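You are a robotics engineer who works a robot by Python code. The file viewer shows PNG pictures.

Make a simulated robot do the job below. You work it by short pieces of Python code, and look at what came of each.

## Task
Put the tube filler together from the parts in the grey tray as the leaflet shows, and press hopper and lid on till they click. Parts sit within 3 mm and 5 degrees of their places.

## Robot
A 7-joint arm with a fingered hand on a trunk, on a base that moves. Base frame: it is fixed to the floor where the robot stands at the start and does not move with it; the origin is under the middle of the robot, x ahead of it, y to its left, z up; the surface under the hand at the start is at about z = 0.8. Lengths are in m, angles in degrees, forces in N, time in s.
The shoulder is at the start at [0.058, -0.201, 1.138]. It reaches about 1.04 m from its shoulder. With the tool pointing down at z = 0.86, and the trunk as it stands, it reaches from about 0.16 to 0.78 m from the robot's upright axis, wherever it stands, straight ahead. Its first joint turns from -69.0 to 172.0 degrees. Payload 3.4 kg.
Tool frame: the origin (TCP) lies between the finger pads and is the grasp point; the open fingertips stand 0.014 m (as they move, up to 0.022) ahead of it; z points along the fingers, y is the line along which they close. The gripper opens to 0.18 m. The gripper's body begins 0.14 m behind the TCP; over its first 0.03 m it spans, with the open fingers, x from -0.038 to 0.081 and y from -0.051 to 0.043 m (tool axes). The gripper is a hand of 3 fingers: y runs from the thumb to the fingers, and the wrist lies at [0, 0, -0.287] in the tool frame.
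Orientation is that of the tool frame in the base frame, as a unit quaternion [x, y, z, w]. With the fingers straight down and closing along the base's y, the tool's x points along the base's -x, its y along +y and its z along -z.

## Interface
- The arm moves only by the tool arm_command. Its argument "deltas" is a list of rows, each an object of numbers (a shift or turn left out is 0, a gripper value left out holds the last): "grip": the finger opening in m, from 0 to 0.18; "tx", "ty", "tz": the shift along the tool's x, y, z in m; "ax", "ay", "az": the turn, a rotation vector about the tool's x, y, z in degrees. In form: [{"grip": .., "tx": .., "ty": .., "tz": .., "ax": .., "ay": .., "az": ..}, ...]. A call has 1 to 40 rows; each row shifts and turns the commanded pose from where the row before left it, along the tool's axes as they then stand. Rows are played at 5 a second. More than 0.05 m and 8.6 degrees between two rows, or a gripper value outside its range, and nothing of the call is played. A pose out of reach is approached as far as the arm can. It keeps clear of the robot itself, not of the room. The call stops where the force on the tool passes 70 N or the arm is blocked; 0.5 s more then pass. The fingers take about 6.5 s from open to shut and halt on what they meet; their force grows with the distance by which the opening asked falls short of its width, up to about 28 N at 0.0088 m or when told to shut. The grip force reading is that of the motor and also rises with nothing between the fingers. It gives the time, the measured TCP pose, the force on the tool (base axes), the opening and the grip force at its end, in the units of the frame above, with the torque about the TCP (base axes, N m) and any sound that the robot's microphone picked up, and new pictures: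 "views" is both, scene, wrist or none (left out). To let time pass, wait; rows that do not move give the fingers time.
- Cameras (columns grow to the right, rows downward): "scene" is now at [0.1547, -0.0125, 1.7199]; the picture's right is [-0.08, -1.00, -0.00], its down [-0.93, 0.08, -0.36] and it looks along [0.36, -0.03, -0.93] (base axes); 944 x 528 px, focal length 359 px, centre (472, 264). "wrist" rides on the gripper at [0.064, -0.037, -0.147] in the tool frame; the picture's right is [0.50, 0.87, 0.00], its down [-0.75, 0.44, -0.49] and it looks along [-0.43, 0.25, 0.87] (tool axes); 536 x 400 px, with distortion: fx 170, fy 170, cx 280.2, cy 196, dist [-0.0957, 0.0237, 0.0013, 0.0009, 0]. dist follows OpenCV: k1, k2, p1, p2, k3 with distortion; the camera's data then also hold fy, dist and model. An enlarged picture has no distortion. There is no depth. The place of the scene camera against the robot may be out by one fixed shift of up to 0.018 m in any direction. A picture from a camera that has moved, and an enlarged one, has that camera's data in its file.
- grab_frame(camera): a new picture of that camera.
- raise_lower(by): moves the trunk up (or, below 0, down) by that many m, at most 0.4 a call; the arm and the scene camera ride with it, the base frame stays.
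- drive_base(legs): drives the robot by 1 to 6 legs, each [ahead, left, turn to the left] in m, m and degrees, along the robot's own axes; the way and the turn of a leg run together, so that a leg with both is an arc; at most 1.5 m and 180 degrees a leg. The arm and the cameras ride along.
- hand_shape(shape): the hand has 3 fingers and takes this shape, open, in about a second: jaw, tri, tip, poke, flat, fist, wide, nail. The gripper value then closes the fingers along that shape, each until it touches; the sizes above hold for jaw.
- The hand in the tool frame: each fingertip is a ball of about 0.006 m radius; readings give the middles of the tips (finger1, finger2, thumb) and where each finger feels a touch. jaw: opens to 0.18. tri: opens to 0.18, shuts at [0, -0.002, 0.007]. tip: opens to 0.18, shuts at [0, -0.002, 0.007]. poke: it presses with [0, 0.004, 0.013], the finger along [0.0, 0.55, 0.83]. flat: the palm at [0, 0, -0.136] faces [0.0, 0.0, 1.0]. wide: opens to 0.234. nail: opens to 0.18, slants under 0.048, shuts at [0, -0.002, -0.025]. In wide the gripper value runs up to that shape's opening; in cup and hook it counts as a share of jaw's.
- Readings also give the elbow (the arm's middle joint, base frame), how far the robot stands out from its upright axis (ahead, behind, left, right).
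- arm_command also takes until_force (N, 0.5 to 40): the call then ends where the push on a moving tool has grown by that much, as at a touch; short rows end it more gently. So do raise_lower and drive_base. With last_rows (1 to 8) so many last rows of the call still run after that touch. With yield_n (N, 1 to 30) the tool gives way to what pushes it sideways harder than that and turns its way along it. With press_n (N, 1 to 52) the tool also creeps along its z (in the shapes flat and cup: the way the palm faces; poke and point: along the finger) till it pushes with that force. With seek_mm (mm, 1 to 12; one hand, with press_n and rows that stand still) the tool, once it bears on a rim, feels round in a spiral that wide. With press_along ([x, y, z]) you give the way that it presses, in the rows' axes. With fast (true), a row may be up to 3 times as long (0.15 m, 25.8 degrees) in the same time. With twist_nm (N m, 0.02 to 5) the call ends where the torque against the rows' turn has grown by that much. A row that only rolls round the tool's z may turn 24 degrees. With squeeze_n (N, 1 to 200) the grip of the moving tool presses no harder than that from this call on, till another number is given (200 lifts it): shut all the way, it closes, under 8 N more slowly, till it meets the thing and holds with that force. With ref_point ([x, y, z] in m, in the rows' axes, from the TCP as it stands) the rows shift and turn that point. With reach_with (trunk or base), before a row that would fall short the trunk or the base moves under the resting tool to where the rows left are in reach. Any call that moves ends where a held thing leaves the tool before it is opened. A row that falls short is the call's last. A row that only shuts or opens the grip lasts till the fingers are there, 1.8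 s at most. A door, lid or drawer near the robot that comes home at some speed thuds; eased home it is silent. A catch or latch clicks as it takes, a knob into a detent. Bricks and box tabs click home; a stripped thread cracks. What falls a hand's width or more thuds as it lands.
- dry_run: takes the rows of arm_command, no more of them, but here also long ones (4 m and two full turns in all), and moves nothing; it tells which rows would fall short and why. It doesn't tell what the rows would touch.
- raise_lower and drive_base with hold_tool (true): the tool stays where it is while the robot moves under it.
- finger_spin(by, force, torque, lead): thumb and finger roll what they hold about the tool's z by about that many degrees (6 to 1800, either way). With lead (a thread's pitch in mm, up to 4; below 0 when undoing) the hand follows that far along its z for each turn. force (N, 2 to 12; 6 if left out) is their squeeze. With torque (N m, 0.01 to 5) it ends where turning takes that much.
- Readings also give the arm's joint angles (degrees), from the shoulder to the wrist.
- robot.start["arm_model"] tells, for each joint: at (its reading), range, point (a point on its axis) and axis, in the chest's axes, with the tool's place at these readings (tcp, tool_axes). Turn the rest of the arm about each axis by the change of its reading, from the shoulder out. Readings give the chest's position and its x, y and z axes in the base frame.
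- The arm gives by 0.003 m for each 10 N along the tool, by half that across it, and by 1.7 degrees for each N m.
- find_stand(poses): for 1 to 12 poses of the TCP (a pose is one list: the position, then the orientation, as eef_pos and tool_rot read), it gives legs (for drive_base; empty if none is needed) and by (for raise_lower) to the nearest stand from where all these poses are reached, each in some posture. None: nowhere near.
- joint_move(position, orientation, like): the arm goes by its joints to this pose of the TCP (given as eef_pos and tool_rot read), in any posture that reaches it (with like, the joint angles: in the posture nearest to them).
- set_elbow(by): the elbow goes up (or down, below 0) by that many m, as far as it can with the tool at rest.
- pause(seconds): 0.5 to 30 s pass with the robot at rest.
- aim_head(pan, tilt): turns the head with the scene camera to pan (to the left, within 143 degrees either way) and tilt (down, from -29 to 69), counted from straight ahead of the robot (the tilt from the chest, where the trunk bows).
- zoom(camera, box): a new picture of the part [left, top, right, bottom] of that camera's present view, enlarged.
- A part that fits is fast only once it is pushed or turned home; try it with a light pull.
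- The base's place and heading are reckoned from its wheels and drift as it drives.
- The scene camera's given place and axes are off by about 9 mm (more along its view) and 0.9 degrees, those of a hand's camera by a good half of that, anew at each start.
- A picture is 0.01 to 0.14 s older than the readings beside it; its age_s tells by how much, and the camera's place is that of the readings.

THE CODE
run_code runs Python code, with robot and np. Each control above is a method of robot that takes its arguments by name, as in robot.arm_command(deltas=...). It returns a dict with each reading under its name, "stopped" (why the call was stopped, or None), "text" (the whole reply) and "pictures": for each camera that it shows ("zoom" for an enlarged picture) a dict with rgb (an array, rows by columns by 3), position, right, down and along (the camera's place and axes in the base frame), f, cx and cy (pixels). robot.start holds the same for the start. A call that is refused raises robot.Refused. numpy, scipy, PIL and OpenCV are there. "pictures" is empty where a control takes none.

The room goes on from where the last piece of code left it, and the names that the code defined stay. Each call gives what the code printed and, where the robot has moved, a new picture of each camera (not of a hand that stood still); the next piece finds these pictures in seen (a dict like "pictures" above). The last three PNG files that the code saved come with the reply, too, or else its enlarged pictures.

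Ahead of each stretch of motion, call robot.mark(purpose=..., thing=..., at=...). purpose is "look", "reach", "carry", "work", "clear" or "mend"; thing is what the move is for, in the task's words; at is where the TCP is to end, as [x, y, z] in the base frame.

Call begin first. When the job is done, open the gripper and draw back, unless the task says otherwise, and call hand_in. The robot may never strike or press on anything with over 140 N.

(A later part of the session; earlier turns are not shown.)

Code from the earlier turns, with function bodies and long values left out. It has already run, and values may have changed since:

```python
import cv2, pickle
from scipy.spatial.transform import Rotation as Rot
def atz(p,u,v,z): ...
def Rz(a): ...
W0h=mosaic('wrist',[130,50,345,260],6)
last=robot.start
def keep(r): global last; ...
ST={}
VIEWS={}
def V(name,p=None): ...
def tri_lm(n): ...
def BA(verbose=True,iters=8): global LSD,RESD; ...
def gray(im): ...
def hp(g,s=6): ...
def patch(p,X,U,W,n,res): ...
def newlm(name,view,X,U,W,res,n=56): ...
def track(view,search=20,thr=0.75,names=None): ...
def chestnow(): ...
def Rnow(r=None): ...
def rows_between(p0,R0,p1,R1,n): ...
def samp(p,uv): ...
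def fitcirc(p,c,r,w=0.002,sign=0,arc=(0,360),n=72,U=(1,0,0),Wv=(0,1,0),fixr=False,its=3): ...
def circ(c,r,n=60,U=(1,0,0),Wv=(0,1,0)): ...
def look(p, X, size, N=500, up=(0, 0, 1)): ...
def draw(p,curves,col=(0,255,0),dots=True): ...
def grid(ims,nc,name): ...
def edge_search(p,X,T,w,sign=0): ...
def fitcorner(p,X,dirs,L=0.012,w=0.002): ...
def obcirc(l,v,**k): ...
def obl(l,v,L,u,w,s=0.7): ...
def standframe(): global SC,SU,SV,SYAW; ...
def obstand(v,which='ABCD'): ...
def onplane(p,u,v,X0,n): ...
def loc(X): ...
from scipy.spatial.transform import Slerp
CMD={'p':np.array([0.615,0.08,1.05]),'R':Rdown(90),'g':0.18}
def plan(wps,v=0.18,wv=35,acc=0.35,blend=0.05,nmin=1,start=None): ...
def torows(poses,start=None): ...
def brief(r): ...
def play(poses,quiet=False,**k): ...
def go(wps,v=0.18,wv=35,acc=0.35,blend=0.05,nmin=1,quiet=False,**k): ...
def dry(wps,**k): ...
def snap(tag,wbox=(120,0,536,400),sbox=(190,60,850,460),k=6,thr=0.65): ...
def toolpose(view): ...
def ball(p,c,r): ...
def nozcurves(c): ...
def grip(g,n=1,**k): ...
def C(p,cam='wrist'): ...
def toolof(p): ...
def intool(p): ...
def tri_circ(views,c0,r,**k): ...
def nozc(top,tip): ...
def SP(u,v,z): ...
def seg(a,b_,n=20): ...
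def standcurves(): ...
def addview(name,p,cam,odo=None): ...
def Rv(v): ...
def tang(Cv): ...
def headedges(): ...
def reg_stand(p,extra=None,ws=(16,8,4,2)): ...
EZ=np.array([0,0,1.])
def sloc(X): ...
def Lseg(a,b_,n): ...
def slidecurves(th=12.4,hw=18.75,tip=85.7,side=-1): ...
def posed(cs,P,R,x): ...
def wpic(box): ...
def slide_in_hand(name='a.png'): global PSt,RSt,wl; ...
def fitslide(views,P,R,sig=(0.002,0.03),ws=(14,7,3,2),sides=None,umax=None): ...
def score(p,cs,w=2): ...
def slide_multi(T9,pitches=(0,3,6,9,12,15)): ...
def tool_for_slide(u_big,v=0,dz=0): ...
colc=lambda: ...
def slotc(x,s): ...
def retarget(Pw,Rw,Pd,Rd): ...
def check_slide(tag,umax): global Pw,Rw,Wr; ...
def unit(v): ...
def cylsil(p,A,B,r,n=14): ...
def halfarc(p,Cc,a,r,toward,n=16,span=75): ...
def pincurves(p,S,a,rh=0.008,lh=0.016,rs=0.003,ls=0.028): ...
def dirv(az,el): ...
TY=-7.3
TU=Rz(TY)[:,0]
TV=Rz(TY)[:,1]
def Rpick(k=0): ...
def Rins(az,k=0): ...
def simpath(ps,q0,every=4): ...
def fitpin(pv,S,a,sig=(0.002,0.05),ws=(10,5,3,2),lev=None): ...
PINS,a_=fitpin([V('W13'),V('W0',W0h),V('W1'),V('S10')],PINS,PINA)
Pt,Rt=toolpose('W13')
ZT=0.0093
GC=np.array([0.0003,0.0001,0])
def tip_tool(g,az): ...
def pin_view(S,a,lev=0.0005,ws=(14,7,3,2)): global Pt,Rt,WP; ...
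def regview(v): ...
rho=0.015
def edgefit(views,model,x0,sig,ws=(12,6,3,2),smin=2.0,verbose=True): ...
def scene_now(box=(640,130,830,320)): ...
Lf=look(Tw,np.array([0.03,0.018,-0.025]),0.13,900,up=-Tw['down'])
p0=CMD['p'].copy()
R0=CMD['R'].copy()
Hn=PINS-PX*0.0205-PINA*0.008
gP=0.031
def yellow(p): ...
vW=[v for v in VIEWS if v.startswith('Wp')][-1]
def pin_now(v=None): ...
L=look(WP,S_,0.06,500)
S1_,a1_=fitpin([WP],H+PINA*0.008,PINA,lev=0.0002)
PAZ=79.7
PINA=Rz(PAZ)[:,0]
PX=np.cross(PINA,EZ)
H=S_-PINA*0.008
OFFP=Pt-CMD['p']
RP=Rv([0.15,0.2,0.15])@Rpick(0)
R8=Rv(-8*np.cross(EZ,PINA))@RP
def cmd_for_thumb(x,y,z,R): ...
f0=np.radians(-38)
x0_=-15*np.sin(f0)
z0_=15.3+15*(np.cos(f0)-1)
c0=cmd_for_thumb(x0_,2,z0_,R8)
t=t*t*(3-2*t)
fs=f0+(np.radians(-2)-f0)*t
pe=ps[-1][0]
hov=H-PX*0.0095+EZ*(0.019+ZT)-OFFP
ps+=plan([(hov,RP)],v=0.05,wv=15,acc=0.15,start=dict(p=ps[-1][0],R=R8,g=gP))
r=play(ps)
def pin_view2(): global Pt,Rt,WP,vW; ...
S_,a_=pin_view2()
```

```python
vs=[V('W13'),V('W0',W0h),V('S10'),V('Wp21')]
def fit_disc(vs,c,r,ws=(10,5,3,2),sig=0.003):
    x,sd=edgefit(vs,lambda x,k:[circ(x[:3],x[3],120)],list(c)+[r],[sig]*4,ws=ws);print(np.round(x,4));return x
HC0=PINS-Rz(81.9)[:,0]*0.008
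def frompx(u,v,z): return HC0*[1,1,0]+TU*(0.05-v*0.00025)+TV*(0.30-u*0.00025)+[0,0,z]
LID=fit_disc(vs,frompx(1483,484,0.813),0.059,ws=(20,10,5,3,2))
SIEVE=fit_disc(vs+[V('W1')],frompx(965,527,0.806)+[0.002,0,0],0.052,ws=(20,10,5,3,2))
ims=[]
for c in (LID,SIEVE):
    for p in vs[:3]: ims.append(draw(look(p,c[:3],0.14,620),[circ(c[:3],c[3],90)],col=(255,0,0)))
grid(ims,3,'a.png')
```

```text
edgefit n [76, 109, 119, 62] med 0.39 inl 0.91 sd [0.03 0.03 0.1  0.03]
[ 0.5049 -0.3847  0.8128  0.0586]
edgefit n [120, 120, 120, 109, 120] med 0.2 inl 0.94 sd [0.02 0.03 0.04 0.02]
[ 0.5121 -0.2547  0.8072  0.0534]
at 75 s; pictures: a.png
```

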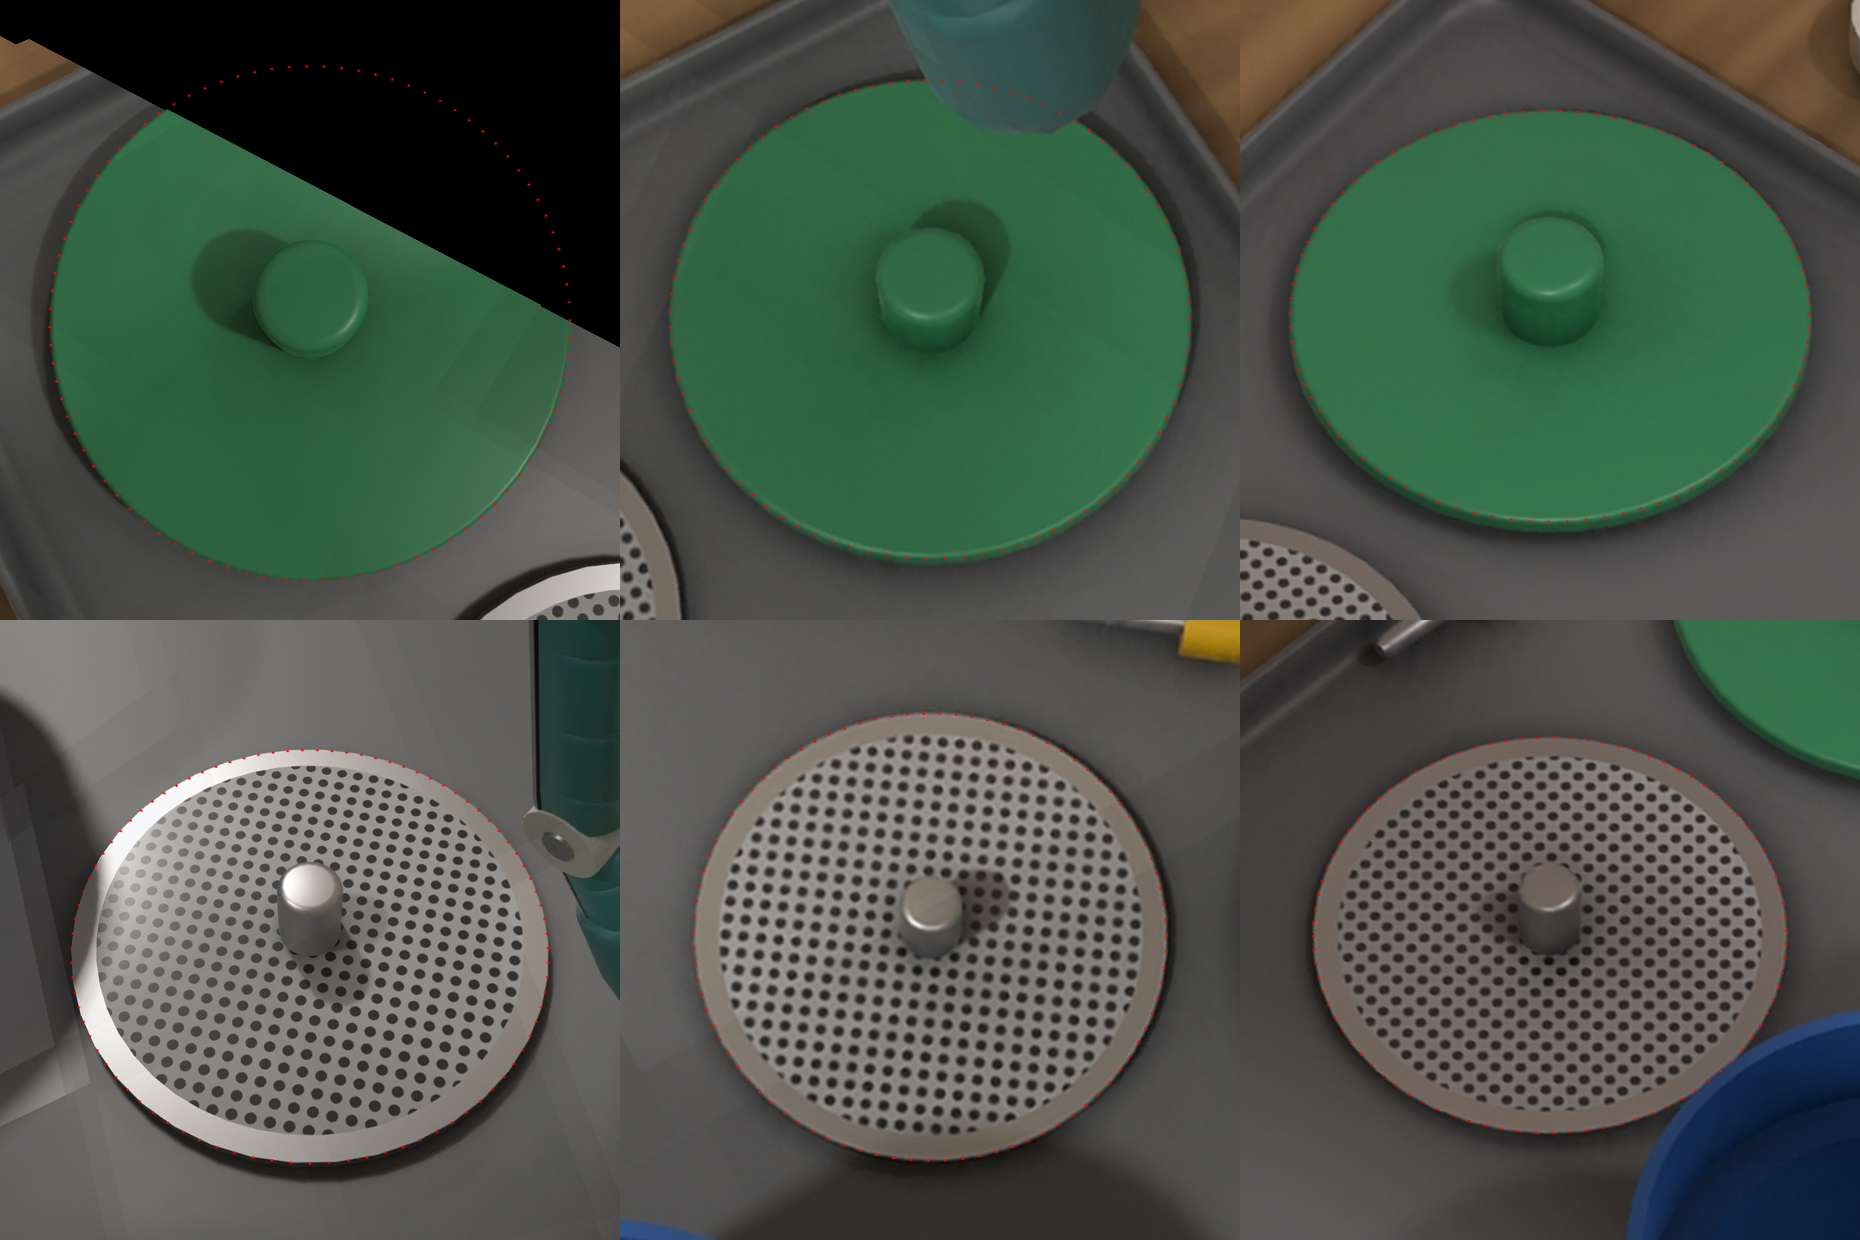

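```python
radT=np.array([0.866,0.5,0]);nrmT=np.array([0.5,-0.866,0])
for uv,hw in (((531,346),0.006),((780,461),0.007)):
    X=onplane(Lf,*uv,GC+nrmT*hw,nrmT);print(round(X@radT*1000,1),round(X[2]*1000,1))
ims=[];LF={}
for k in ('s1','4','5'):
    Tw=intool(ST[k]['W']);LF[k]=look(Tw,np.array([0.05,0.03,-0.04]) if k!='s1' else np.array([0.075,0.043,-0.04]),0.1,600,up=-Tw['down']);ims.append(LF[k]['rgb'])
Tw=intool(ST['s2']['W']);LF['s1']=look(Tw,np.array([0.075,0.043,-0.04]),0.1,600,up=-Tw['down']);ims[0]=LF['s1']['rgb']
grid(ims,3,'a.png')
```

```text
52.3 -19.8
64.1 -69.8
at 75 s; pictures: a.png
```

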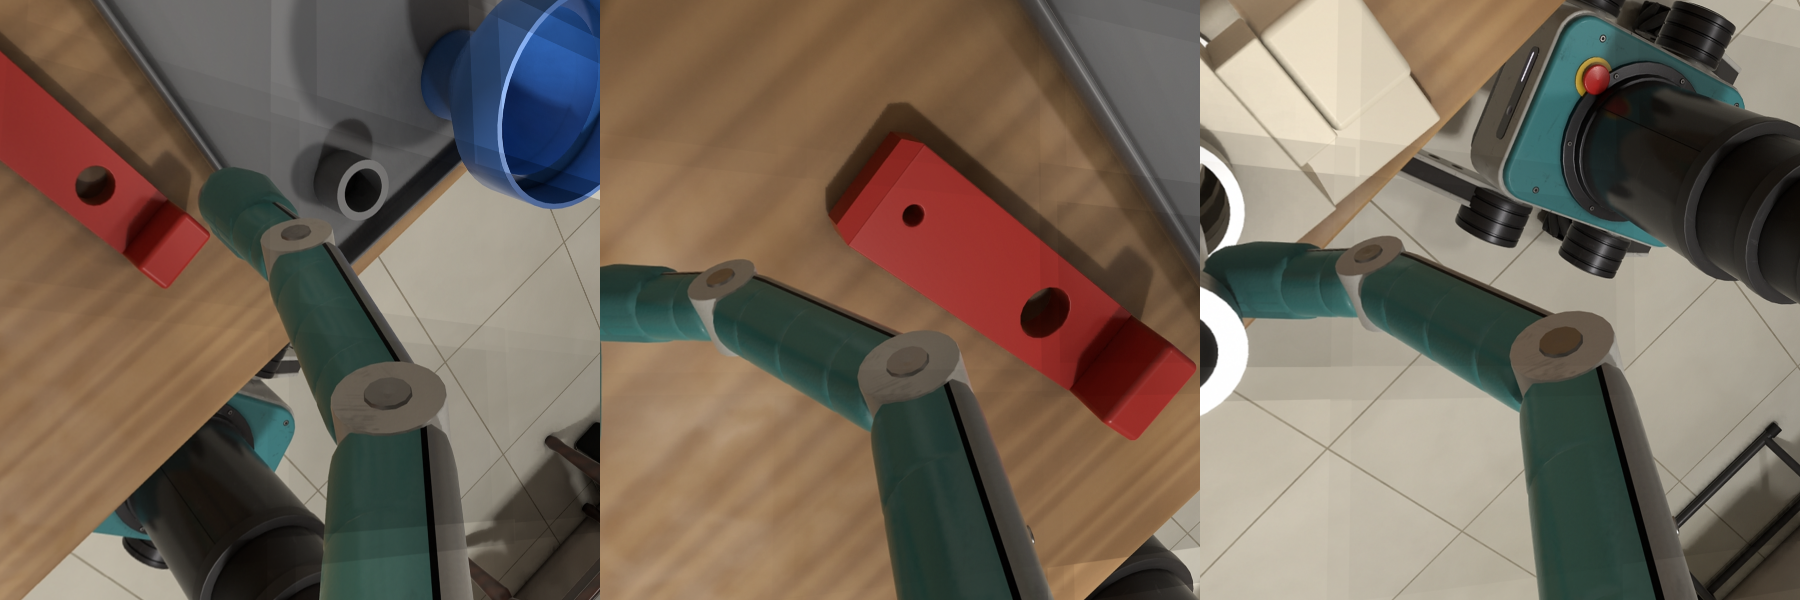

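```python
FJ={0.0259:[(0.0523,-0.0198),(0.0641,-0.0698)]}
for k,rt_,uvs in (('s1',0.096,[(295,233),(388,393)]),('4',0.006,[(121,276),(307,361)]),('5',0.0158,[(168,254),(361,342)])):
    FJ[rt_]=[]
    for uv,hw in zip(uvs,(0.006,0.007)):
        X=onplane(LF[k],*uv,GC+nrmT*hw,nrmT);FJ[rt_].append((X@radT,X[2]))
FJ[0.036]=[(0.0605,-0.0220),(0.0690,-0.0720)]
ks_=sorted(FJ);FA=np.array([np.ravel(FJ[k]) for k in ks_]);print(np.c_[ks_,FA])
def hand_spheres(rs,dense=6):
    if np.isscalar(rs): rs=[rs]*3
    Cs=[];Rr=[];ID=[]
    for j,(az,r) in enumerate(zip((30,150,270),rs)):
        n=Rz(az)[:,0];f=[np.interp(r,ks_,FA[:,i]) for i in range(4)]
        tip=np.array([r,ZT]);dip=np.array(f[:2]);pip=np.array(f[2:]);base=np.array([0.032,-0.137])
        d=unit(dip-tip);out=np.array([-d[1],d[0]])
        pts=[(tip,0.006)]+[(tip+out*0.0025+d*s,0.0072) for s in np.linspace(0,0.016,dense)]+[(tip+d*s,0.0068) for s in np.linspace(0.018,0.039,dense)]+[(dip+(pip-dip)*s,0.0075+0.001*s) for s in np.linspace(0,1,dense+2)]+[(pip+(base-pip)*s,0.009) for s in np.linspace(0,1,dense+3)]
        for p,rr in pts: Cs.append(GC+n*p[0]+EZ*p[1]);Rr.append(rr);ID.append(j)
    return np.array(Cs),np.array(Rr),np.array(ID)
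def sd_cyl(X,c,r,z0,z1):
    a=np.hypot(X[:,0]-c[0],X[:,1]-c[1])-r;b=np.abs(X[:,2]-(z0+z1)/2)-(z1-z0)/2
    return np.hypot(np.maximum(a,0),np.maximum(b,0))+np.minimum(np.maximum(a,b),0)
def sd_box(X,O,R,lo,hi):
    q=np.abs((X-O)@R-(np.array(lo)+hi)/2)-(np.array(hi)-lo)/2;return np.linalg.norm(np.maximum(q,0),axis=1)+np.minimum(q.max(1),0)
H=S_-a_*0.008
def clear_pick(P,R,r):
    Cs,Rr,ID=hand_spheres(r);X=P+Cs@R.T
    o={'wall':sd_box(X,HC0*[1,1,0],Rz(TY),[0.0116,-0.2,0.8],[0.0156,0.3,0.8155]),'lid':sd_cyl(X,LID,LID[3],0.803,0.813),'sieve':sd_cyl(X,SIEVE,SIEVE[3],0.803,0.8072),'floor':X[:,2]-0.803}
    return {k:round(float((v-Rr).min())*1000,1) for k,v in o.items()}
def P_for_A(x,y,z,g,R): return H+(PX*x+PINA*y+EZ*z)/1000-R@tip_tool(g,150)
for g in (0.025,0.028):
  for A in [(15.3,7,8),(14.5,7,7),(12,7,4.5),(9,7,1.5),(7,7,1.5),(9,9,1.5)]:
    print(g,A,clear_pick(P_for_A(*A,g,Rpick(0)),Rpick(0),g/2+0.0064))
```

```text
[[ 0.006   0.0334 -0.018   0.0509 -0.0662]
 [ 0.0158  0.0427 -0.0178  0.0582 -0.0677]
 [ 0.0259  0.0523 -0.0198  0.0641 -0.0698]
 [ 0.036   0.0605 -0.022   0.069  -0.072 ]
 [ 0.096   0.0936 -0.0283  0.0775 -0.0778]]
0.025 (15.3, 7, 8) {'wall': 0.9, 'lid': 6.8, 'sieve': 10.4, 'floor': 7.0}
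0.025 (14.5, 7, 7) {'wall': 0.8, 'lid': 5.7, 'sieve': 9.3, 'floor': 6.0}
0.025 (12, 7, 4.5) {'wall': 1.0, 'lid': 2.8, 'sieve': 6.3, 'floor': 3.5}
0.025 (9, 7, 1.5) {'wall': 1.5, 'lid': -0.6, 'sieve': 2.9, 'floor': 0.5}
0.025 (7, 7, 1.5) {'wall': 2.9, 'lid': -1.7, 'sieve': 1.8, 'floor': 0.5}
0.025 (9, 9, 1.5) {'wall': 1.4, 'lid': 0.5, 'sieve': 1.7, 'floor': 0.5}
0.028 (15.3, 7, 8) {'wall': 1.0, 'lid': 4.7, 'sieve': 9.1, 'floor': 7.0}
0.028 (14.5, 7, 7) {'wall': 0.8, 'lid': 3.6, 'sieve': 8.0, 'floor': 6.0}
0.028 (12, 7, 4.5) {'wall': 1.1, 'lid': 0.8, 'sieve': 5.0, 'floor': 3.5}
0.028 (9, 7, 1.5) {'wall': 1.6, 'lid': -2.7, 'sieve': 1.5, 'floor': 0.5}
0.028 (7, 7, 1.5) {'wall': 3.0, 'lid': -3.8, 'sieve': 0.6, 'floor': 0.5}
0.028 (9, 9, 1.5) {'wall': 1.5, 'lid': -1.4, 'sieve': 0.5, 'floor': 0.5}
at 75 s; pictures: none, as the robot has not moved
```

```python
gP=0.024;OFFP=np.array([0.0016,-0.0017,0.0025]);R0_=Rpick(0)
robot.mark(purpose='reach',thing='pin',at=[float(a) for a in P_for_A(10,8,1.8,gP,R0_)-OFFP])
r=go([(P_for_A(15,8,17,gP,R0_)-OFFP,None,gP),(P_for_A(15,8,8.5,gP,R0_)-OFFP,)],v=0.02,acc=0.05,blend=0.003,until_force=4)
H0_=H.copy();S_,a_=pin_view2();print(clear_pick(Pt,Rt,gP/2+0.0064))
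```

```text
time: 76.5
eef_pos: [0.5686, -0.3218, 0.828]
tool_rot: [0.09, 0.996, 0.002, -0.002]
ft_force: [1.0, -0.8, -1.0]
wrist_torque: [-0.01, 0.01, -0.01]
finger_gap: 0.0239
finger_force: 0.1
shape: jaw
fingertips: [[0.0164, 0.0086, 0.007], [-0.0161, 0.0077, 0.007], [0.0, -0.0177, 0.0068]]
joint angles: [127.8, 96.9, -118.2, 77.7, -93.9, 91.3, 99.4]
elbow: [0.21, -0.345, 1.1174]
joints allow a turn about the tool's z of: [70.0, -270.0]
stopped None | cmd [ 0.5674 -0.3203  0.8262] err mm [ 1.2 -1.5  1.8] deg [ 0.1   0.01 -0.18] chest [0.026, 0.2025, 1.1402]
W 13
reg Wp25 13 [-0.31 -0.16  0.22  0.   -0.03 -0.  ] 0.2
edgefit n [79] med 0.24 inl 0.96 sd [0.09 0.06 0.19 3.39 4.5 ]
pin [ 0.5713 -0.3129  0.8109] [79.781   0.1695]
moved -14.46196209939928 tool-cmd [ 2.4 -2.5  2. ] [0.2097 0.239  0.09  ]
tips rel head (wall,along,up)
 [[-16.6   6.8   8.2]
 [ 15.9   5.9   8. ]
 [ -0.2 -19.5   8.2]]
{'wall': 0.5, 'lid': 7.9, 'sieve': 11.1, 'floor': 6.9}
at 76 s; pictures: scene, wrist, a.png
```

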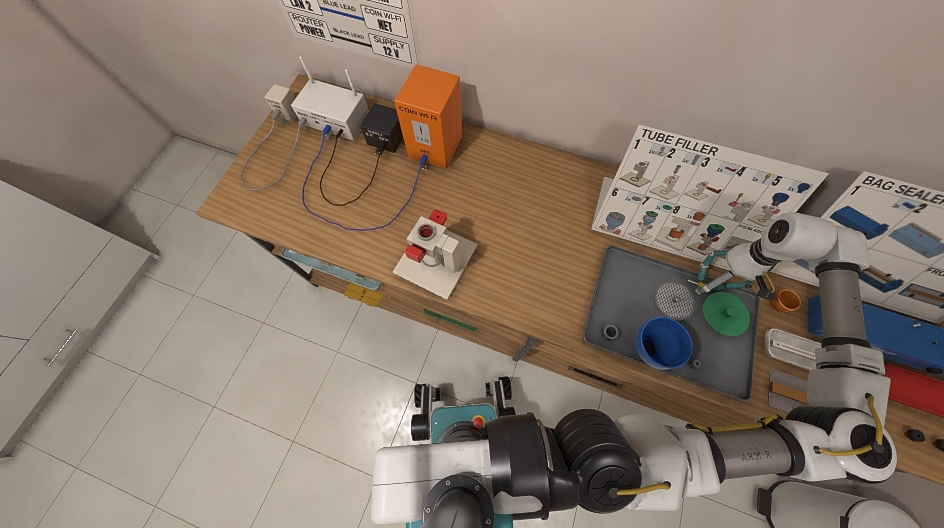

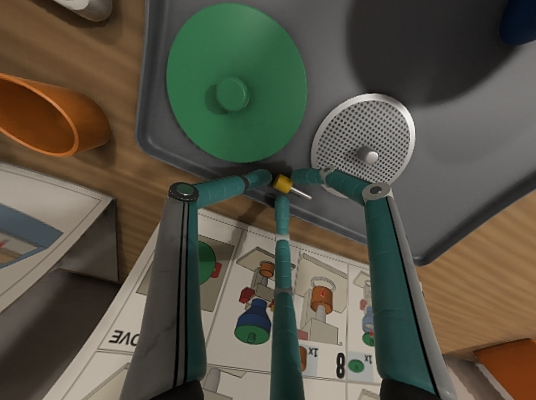

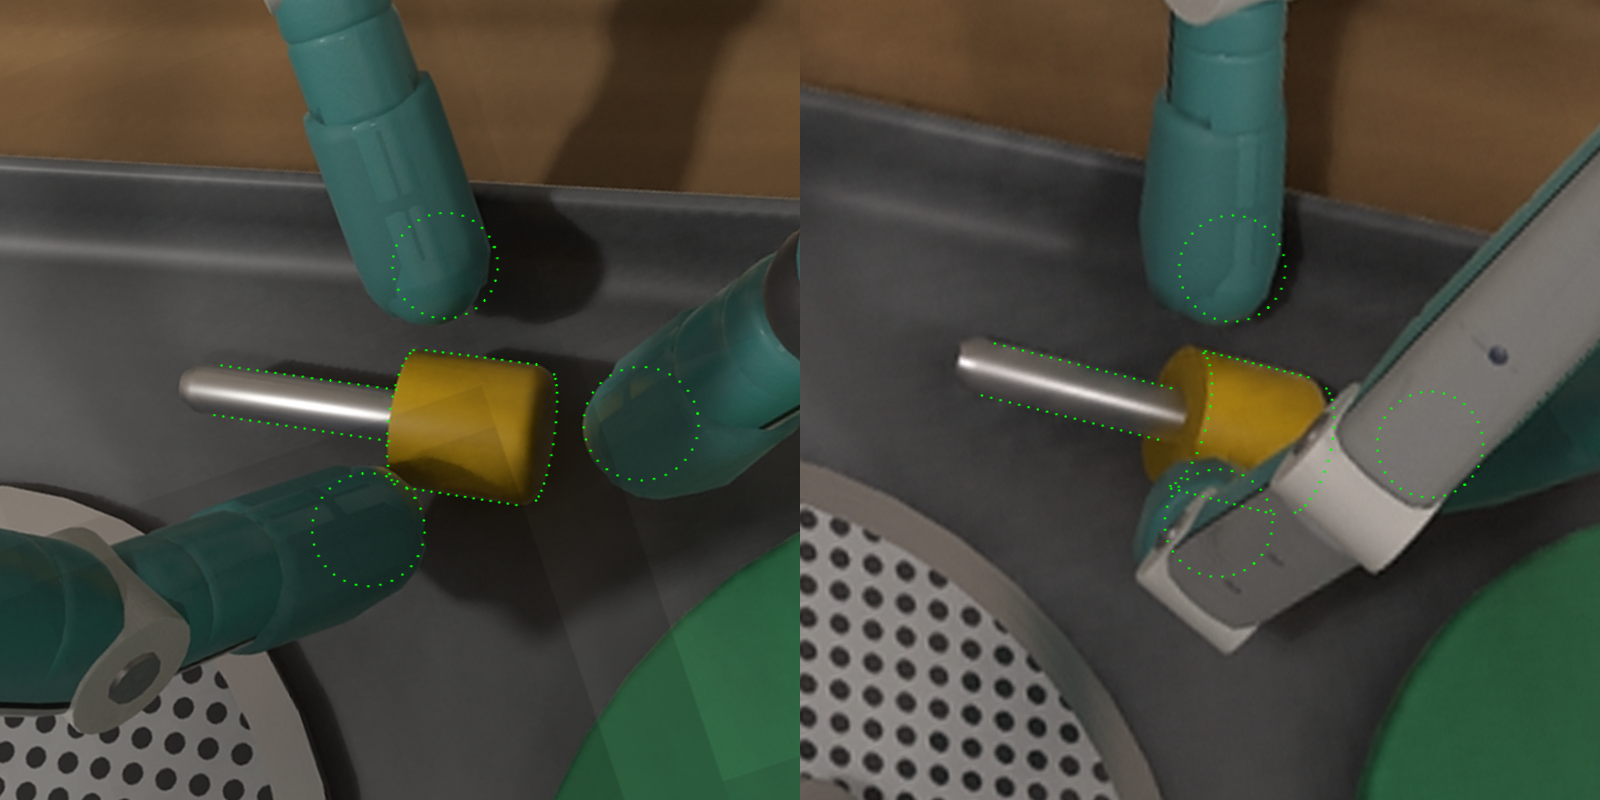

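```python
p0=CMD['p'].copy()
def dl(x,y,z): return (PX*x+PINA*y+EZ*z)/1000
r=go([(p0+dl(-3,0.2,-2.5),),(p0+dl(-5.5,0.3,-6.2),)],v=0.008,acc=0.03,blend=0.002,until_force=4)
S_,a_=pin_view2();print(clear_pick(Pt,Rt,gP/2+0.0064))
```

```text
time: 78.3
eef_pos: [0.5635, -0.3196, 0.8226]
tool_rot: [0.089, 0.996, 0.003, -0.003]
ft_force: [-0.4, 0.4, 0.0]
wrist_torque: [-0.02, -0.01, -0.01]
finger_gap: 0.0238
finger_force: 0.0
shape: jaw
fingertips: [[0.0164, 0.0086, 0.007], [-0.0161, 0.0077, 0.007], [0.0, -0.0177, 0.0068]]
joint angles: [127.2, 97.8, -118.1, 78.9, -94.1, 90.7, 99.8]
elbow: [0.2072, -0.3461, 1.1114]
joints allow a turn about the tool's z of: [70.0, -270.0]
stopped None | cmd [ 0.562 -0.319  0.82 ] err mm [ 1.5 -0.6  2.6] deg [ 0.22  0.11 -0.06] chest [0.0259, 0.2025, 1.1402]
W 12
reg Wp26 12 [-0.99  1.02  0.7   0.   -0.07 -0.01] 0.29
edgefit n [60] med 0.74 inl 0.63 sd [0.11 0.08 0.19 4.91 4.69]
pin [ 0.5668 -0.3128  0.811 ] [83.2039  0.0639]
moved -18.91825126618534 tool-cmd [ 2.  -2.3  1.8] [0.1863 0.187  0.0687]
tips rel head (wall,along,up)
 [[-18.    8.9   1.6]
 [ 14.4   6.1   1.5]
 [ -3.2 -18.3   1.7]]
{'wall': 0.7, 'lid': 1.1, 'sieve': 3.5, 'floor': 0.5}
at 78 s; pictures: scene, wrist, a.png
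```

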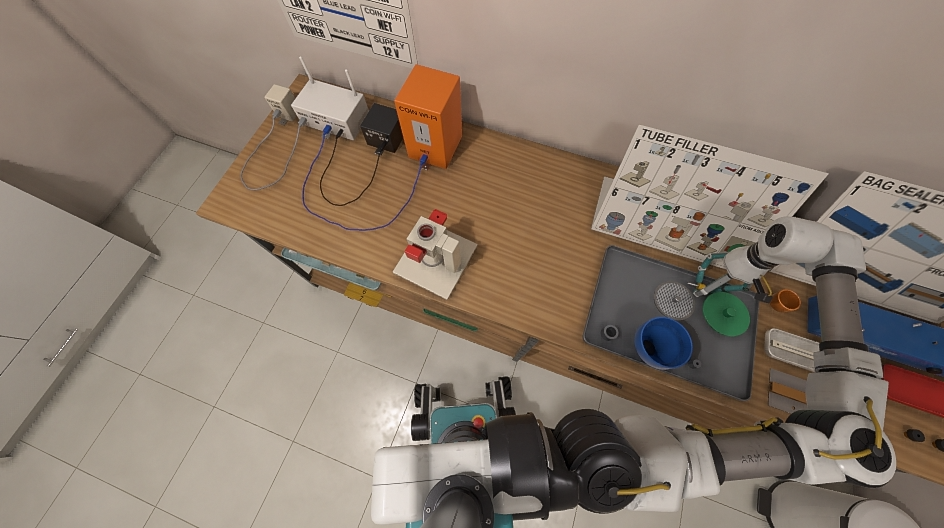

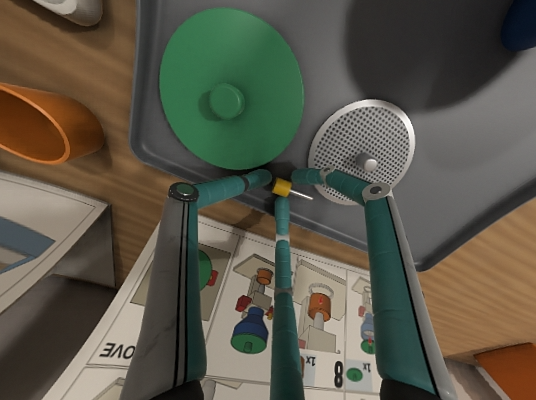

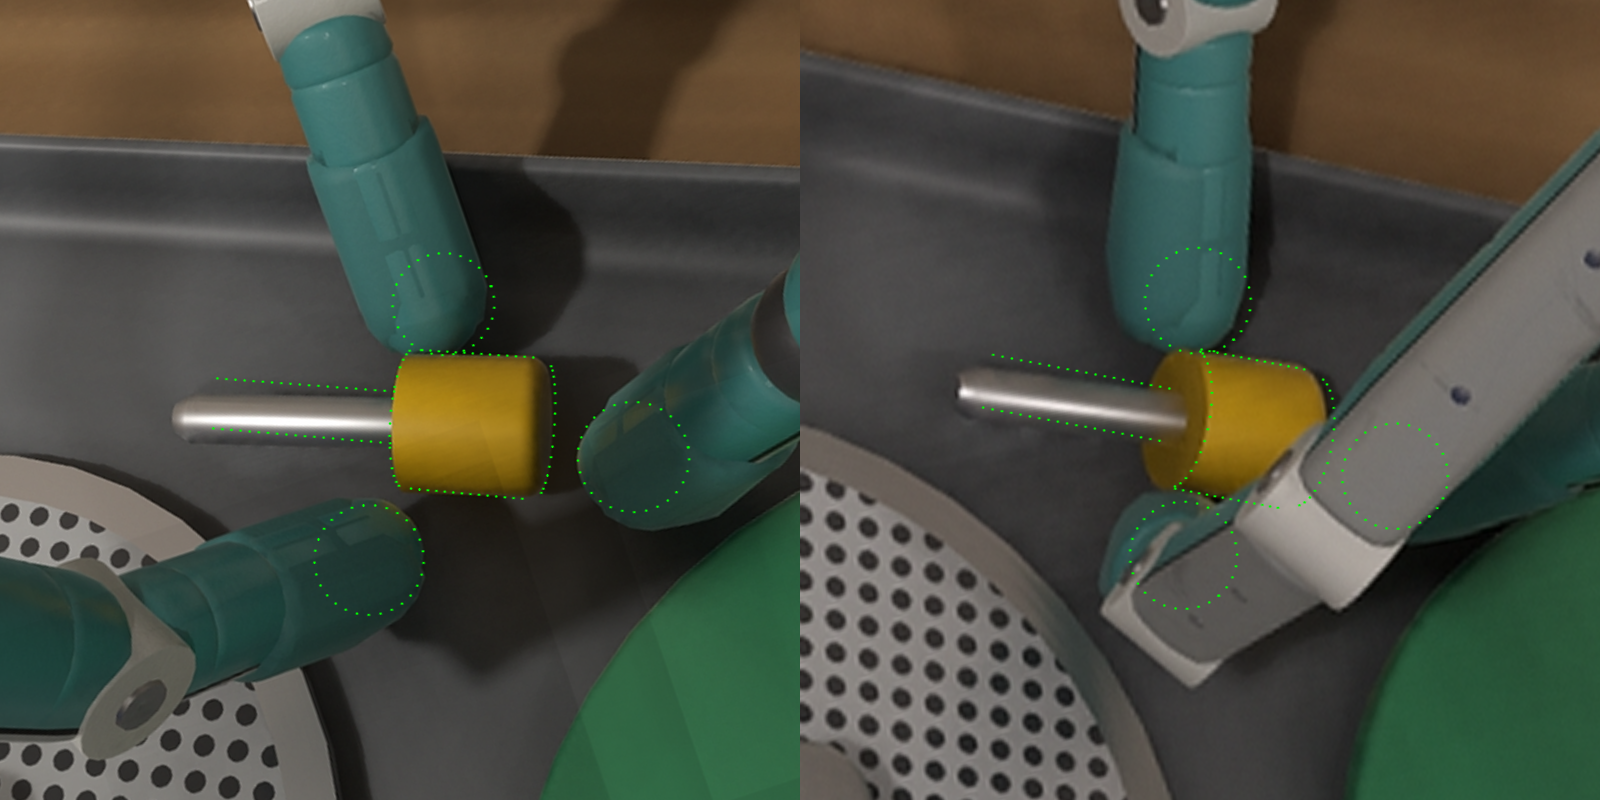

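```python
S_,a_=fitpin([WP],S_,Rz(86.5)[:,0],lev=0.0002);H=S_-a_*0.008
PAZ=np.degrees(np.arctan2(a_[1],a_[0]));dpsi=PAZ-79.77;PINA=Rz(PAZ)[:,0];PX=np.cross(PINA,EZ)
rel=(Pt+Rt@GC-H)@np.c_[PX,PINA,EZ]*1000;print(rel,dpsi)
p0=CMD['p'].copy();R0=CMD['R'].copy();p1=p0+dl(-0.9-rel[0],-1.0-rel[1],0)
print(clear_pick(Pt+p1-p0,Rz(dpsi)@Rt,0.0184),clear_pick(Pt+p1-p0,Rz(dpsi)@Rt,0.0165))
ps=[(p0+(p1-p0)*s,Rz(dpsi*t)@R0,g) for s,t,g in ((0.1,0.35,gP),(0.3,0.75,gP),(0.7,1,0.013),(1,1,0.013),(1,1,0.013),(1,1,0.013))]
r=play(ps,squeeze_n=3.5)
S_,a_=pin_view2()
```

```text
edgefit n [94] med 0.21 inl 0.94 sd [0.09 0.06 0.19 3.37 4.28]
pin [ 0.5662 -0.3126  0.8109] [86.8397  0.1178]
[-2.0741 -0.6061 10.9699] 7.069694146354919
{'wall': 1.2, 'lid': 3.9, 'sieve': 5.0, 'floor': 0.5} {'wall': 2.3, 'lid': 4.8, 'sieve': 6.2, 'floor': 0.5}
time: 79.9
eef_pos: [0.5644, -0.3202, 0.8217]
tool_rot: [0.028, 1.0, 0.002, -0.002]
ft_force: [1.0, -0.5, 0.6]
mean force: [0.19, -0.18, -0.03]
wrist_torque: [-0.02, -0.02, 0.0]
finger_gap: 0.0168
finger_force: 3.1
shape: jaw
fingertips: [[0.012, 0.0056, 0.0068], [-0.0122, 0.0059, 0.007], [0.0, -0.0128, 0.006]]
touch: [[0.0071, 0.0059, 0.0082], [-0.0083, 0.006, 0.0076], [-0.0001, -0.0085, 0.0054]]
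joint angles: [126.4, 97.5, -117.6, 78.7, -94.1, 90.6, 92.8]
elbow: [0.2065, -0.3472, 1.112]
joints allow a turn about the tool's z of: [80.0, -260.0]
stopped None | cmd [ 0.5632 -0.3194  0.82  ] err mm [ 1.2 -0.8  1.7] deg [ 0.11  0.01 -0.13] chest [0.0259, 0.2026, 1.1402]
W 13
reg Wp27 13 [-0.58  1.18  0.74  0.02 -0.06 -0.05] 0.3
edgefit n [41] med 0.58 inl 0.71 sd [0.11 0.11 0.2  5.19 4.9 ]
pin [ 0.5653 -0.3139  0.811 ] [84.6723 -0.0092]
moved -20.238759636914175 tool-cmd [ 1.6 -2.5  2. ] [ 0.019   0.3278 -0.0315]
tips rel head (wall,along,up)
 [[-12.3   5.2   1.9]
 [ 11.9   6.4   1.6]
 [  0.4 -12.8   2.6]]
at 80 s; pictures: scene, wrist, a.png
```

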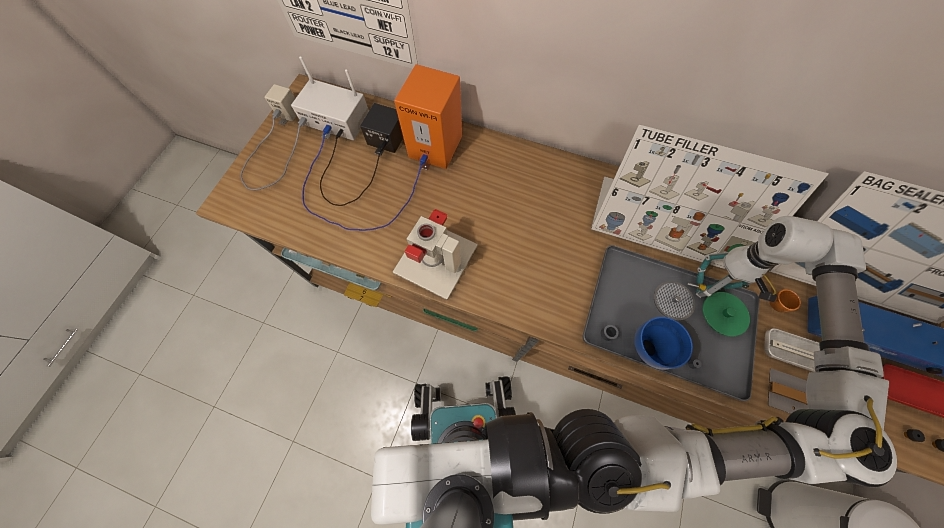

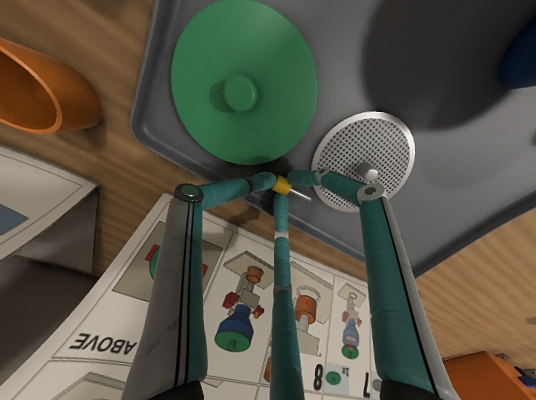

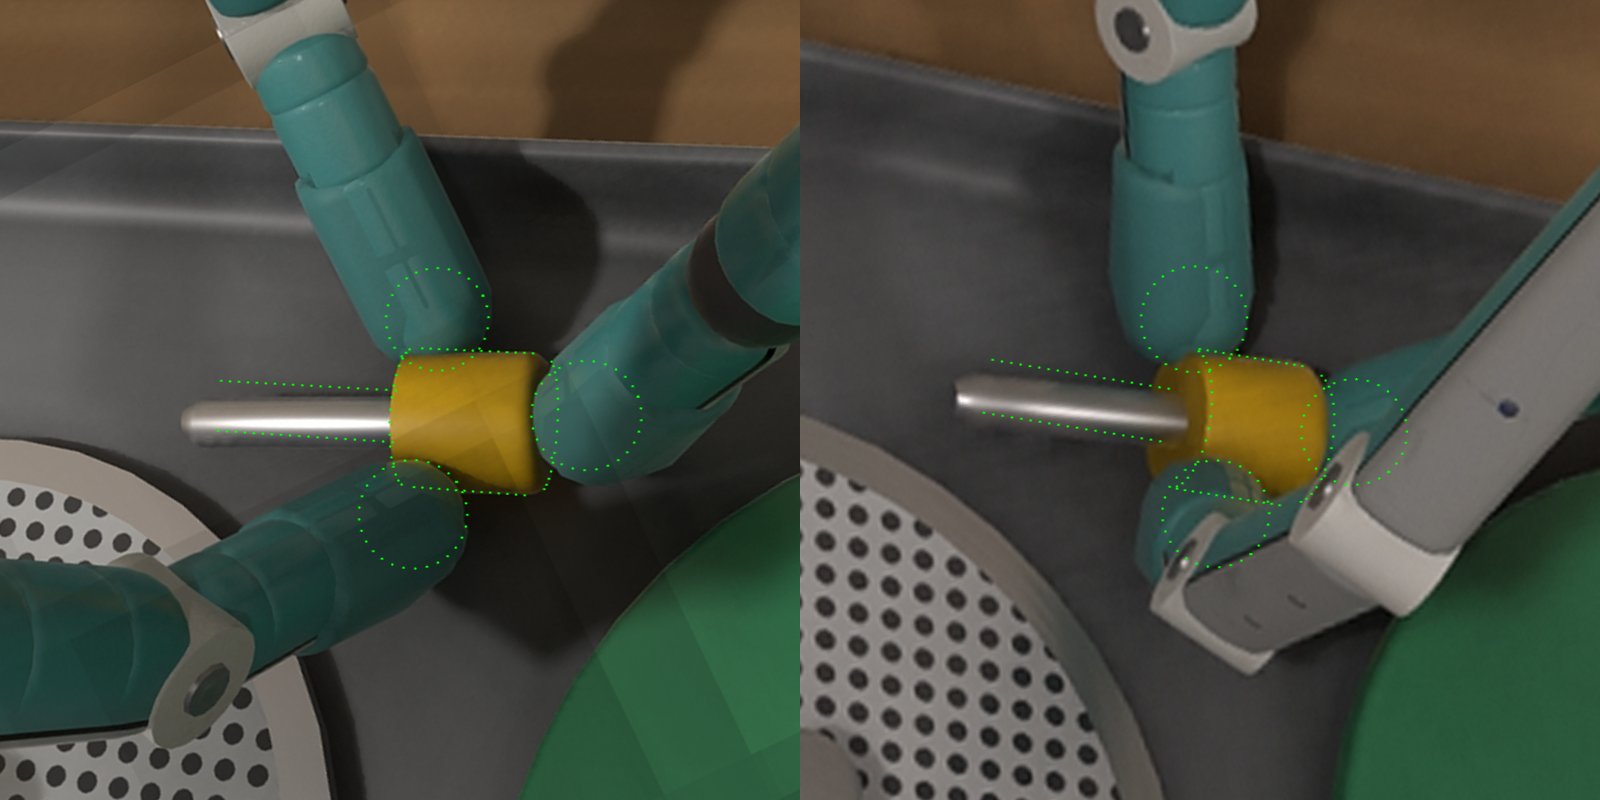

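```python
def pincurves(p,S,a,rh=0.00795,lh=0.016,rs=0.0029,ls=0.028):
    front=(np.array(p['position'])-S)@a>0
    cs=cylsil(p,S-a*0.001,S-a*(lh-0.002),rh)+cylsil(p,S+a*0.002,S+a*(ls-0.004),rs,24)
    cs.append(halfarc(p,S,a,rh,True))
    cs.append(halfarc(p,S-a*(lh-0.0003),a,rh-0.0005,front))
    return cs
import io,contextlib
def pin_multi(pv,S,a,angs=(-12,-6,0,6,12),sig=(0.002,0.08)):
    # fit round a nominal axis a; several starts
    e1=unit(np.cross(a,pv[0]['along']));e2=np.cross(a,e1);best=None;Hc=S-a*0.006
    for i in angs:
        aa=unit(a+e1*np.radians(i));mod=lambda x,k:pincurves(pv[k],x[:3]+unit(a+e1*x[3]+e2*x[4])*0.006,unit(a+e1*x[3]+e2*x[4]))
        x,sd=edgefit(pv,mod,list(Hc)+[np.radians(i),0],[sig[0]]*3+[sig[1]]*2,ws=(12,6,3,2),verbose=False)
        sc=[score(p,mod(x,k)) for k,p in enumerate(pv)]
        if best is None or sum(sc)>sum(best[0]): best=(sc,x,sd)
    sc,x,sd=best;aa=unit(a+e1*x[3]+e2*x[4]);print('score',np.round(sc,2),'sd',np.round(sd*1000,2));return x[:3]+aa*0.006,aa
SPv=scene_now()
S_,a_=pin_multi([WP,SPv],S_,PINA);print(S_,a_,'in hand',Rt.T@(S_-Pt)*1000,Rt.T@a_)
PSh,PAh=Rt.T@(S_-Pt),Rt.T@a_
grid([draw(look(l,S_,0.07,700,up=(1,0,0.3)),pincurves(l,S_,a_)) for l in (WP,SPv)],2,'a.png')
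HOLE=SP(0.0553,0.0001,-0.0085)
p0=CMD['p'];R0=CMD['R'];Ri=Rins(128);sl=Slerp([0,1],Rot.from_matrix([R0,Ri]));M=lambda s:sl(s).as_matrix()
print(np.degrees(Rot.from_matrix(Ri@R0.T).as_rotvec()),[M(s)[:,2] for s in (0.25,0.5,0.75)])
cp,cR=chestnow()
w=[(p0+[0,0,0.08],),([0.55,0.0,1.0],M(0.5)),(HOLE+[0.03,-0.06,0.075],Ri),(HOLE+[0,0,0.045],)]
dry(w);q=simpath(plan(w),last['joint angles'],3)
```

```text
S 63
reg Ss28 63 [ 0.02 -0.05 -0.02 -0.   -0.01  0.  ] 0.07
score [0.34 0.45] sd [ 0.13  0.12  0.26  3.64 20.74]
[ 0.5654 -0.314   0.8109] [ 0.1108  0.9937 -0.0184] in hand [-0.2725  7.939  11.0491] [-0.0554  0.9983  0.0181]
[ -33.3486  105.3102 -103.1638] [array([-0.4607, -0.0318, -0.887 ]), array([-0.7877,  0.1477, -0.598 ]), array([-0.8478,  0.4654, -0.2543])]
29 would fall short: row 15, 16, 17, 18, 19, 21, 22, 23, 24, 25, 26, 27 (row 15: joint 2, 6 at its end (1 is at the shoulder); short by 0.021 m and 5.0 degrees; another posture of the arm reaches the last pose; with reach_with the robot looks for a place from which the rows are in reach)
fingertips at the last pose, as now bent (base frame): [[0.542, 0.402, 0.987], [0.522, 0.387, 0.987], [0.533, 0.394, 1.006]]
0 [ 126.   97. -118.   78.  -94.   90.   92.] 0.0 0.0 elbow [ 0.21 -0.35  1.11] wrist [ 0.56 -0.32  1.11]
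3 [ 130.   94. -112.   78.  -95.  103.   97.] 0.0 0.0 elbow [ 0.23 -0.34  1.13] wrist [ 0.58 -0.3   1.19]
6 [ 126.   80. -114.   74.  -86.  112.  120.] 0.0 0.0 elbow [ 0.3  -0.31  1.17] wrist [ 0.64 -0.21  1.21]
9 [ 130.   63. -134.   65.  -65.  115.  138.] 0.0 0.0 elbow [ 0.37 -0.24  1.22] wrist [ 0.71 -0.13  1.2 ]
12 [ 129.   51. -147.   62.  -41.  115.  155.] 0.0113 2.6 elbow [ 0.41 -0.18  1.25] wrist [ 0.74 -0.07  1.19]
15 [ 122.   46. -147.   60.  -23.  115.  172.] 0.0234 6.3 elbow [ 0.44 -0.15  1.23] wrist [ 0.76 -0.02  1.15]
18 [ 111.   40. -147.   54.   -6.  115.  172.] 0.0511 20.1 elbow [ 0.46 -0.11  1.18] wrist [0.79 0.   1.07]
21 [ 101.   35. -147.   54.   12.  115.  172.] 0.0808 35.3 elbow [ 0.47 -0.08  1.13] wrist [0.78 0.04 0.97]
24 [ 112.   47. -147.  116.   57.   55.  172.] 0.1066 36.0 elbow [ 0.44 -0.15  1.18] wrist [0.55 0.1  0.94]
27 [ 115.   40. -147.  120.   69.   50.  172.] 0.0868 29.7 elbow [ 0.46 -0.11  1.2 ] wrist [0.53 0.15 0.95]
28 [ 115.   39. -147.  120.   69.   50.  172.] 0.0852 29.3 elbow [ 0.46 -0.11  1.2 ] wrist [0.53 0.15 0.95]
at 80 s; pictures: scene, wrist, a.png
```

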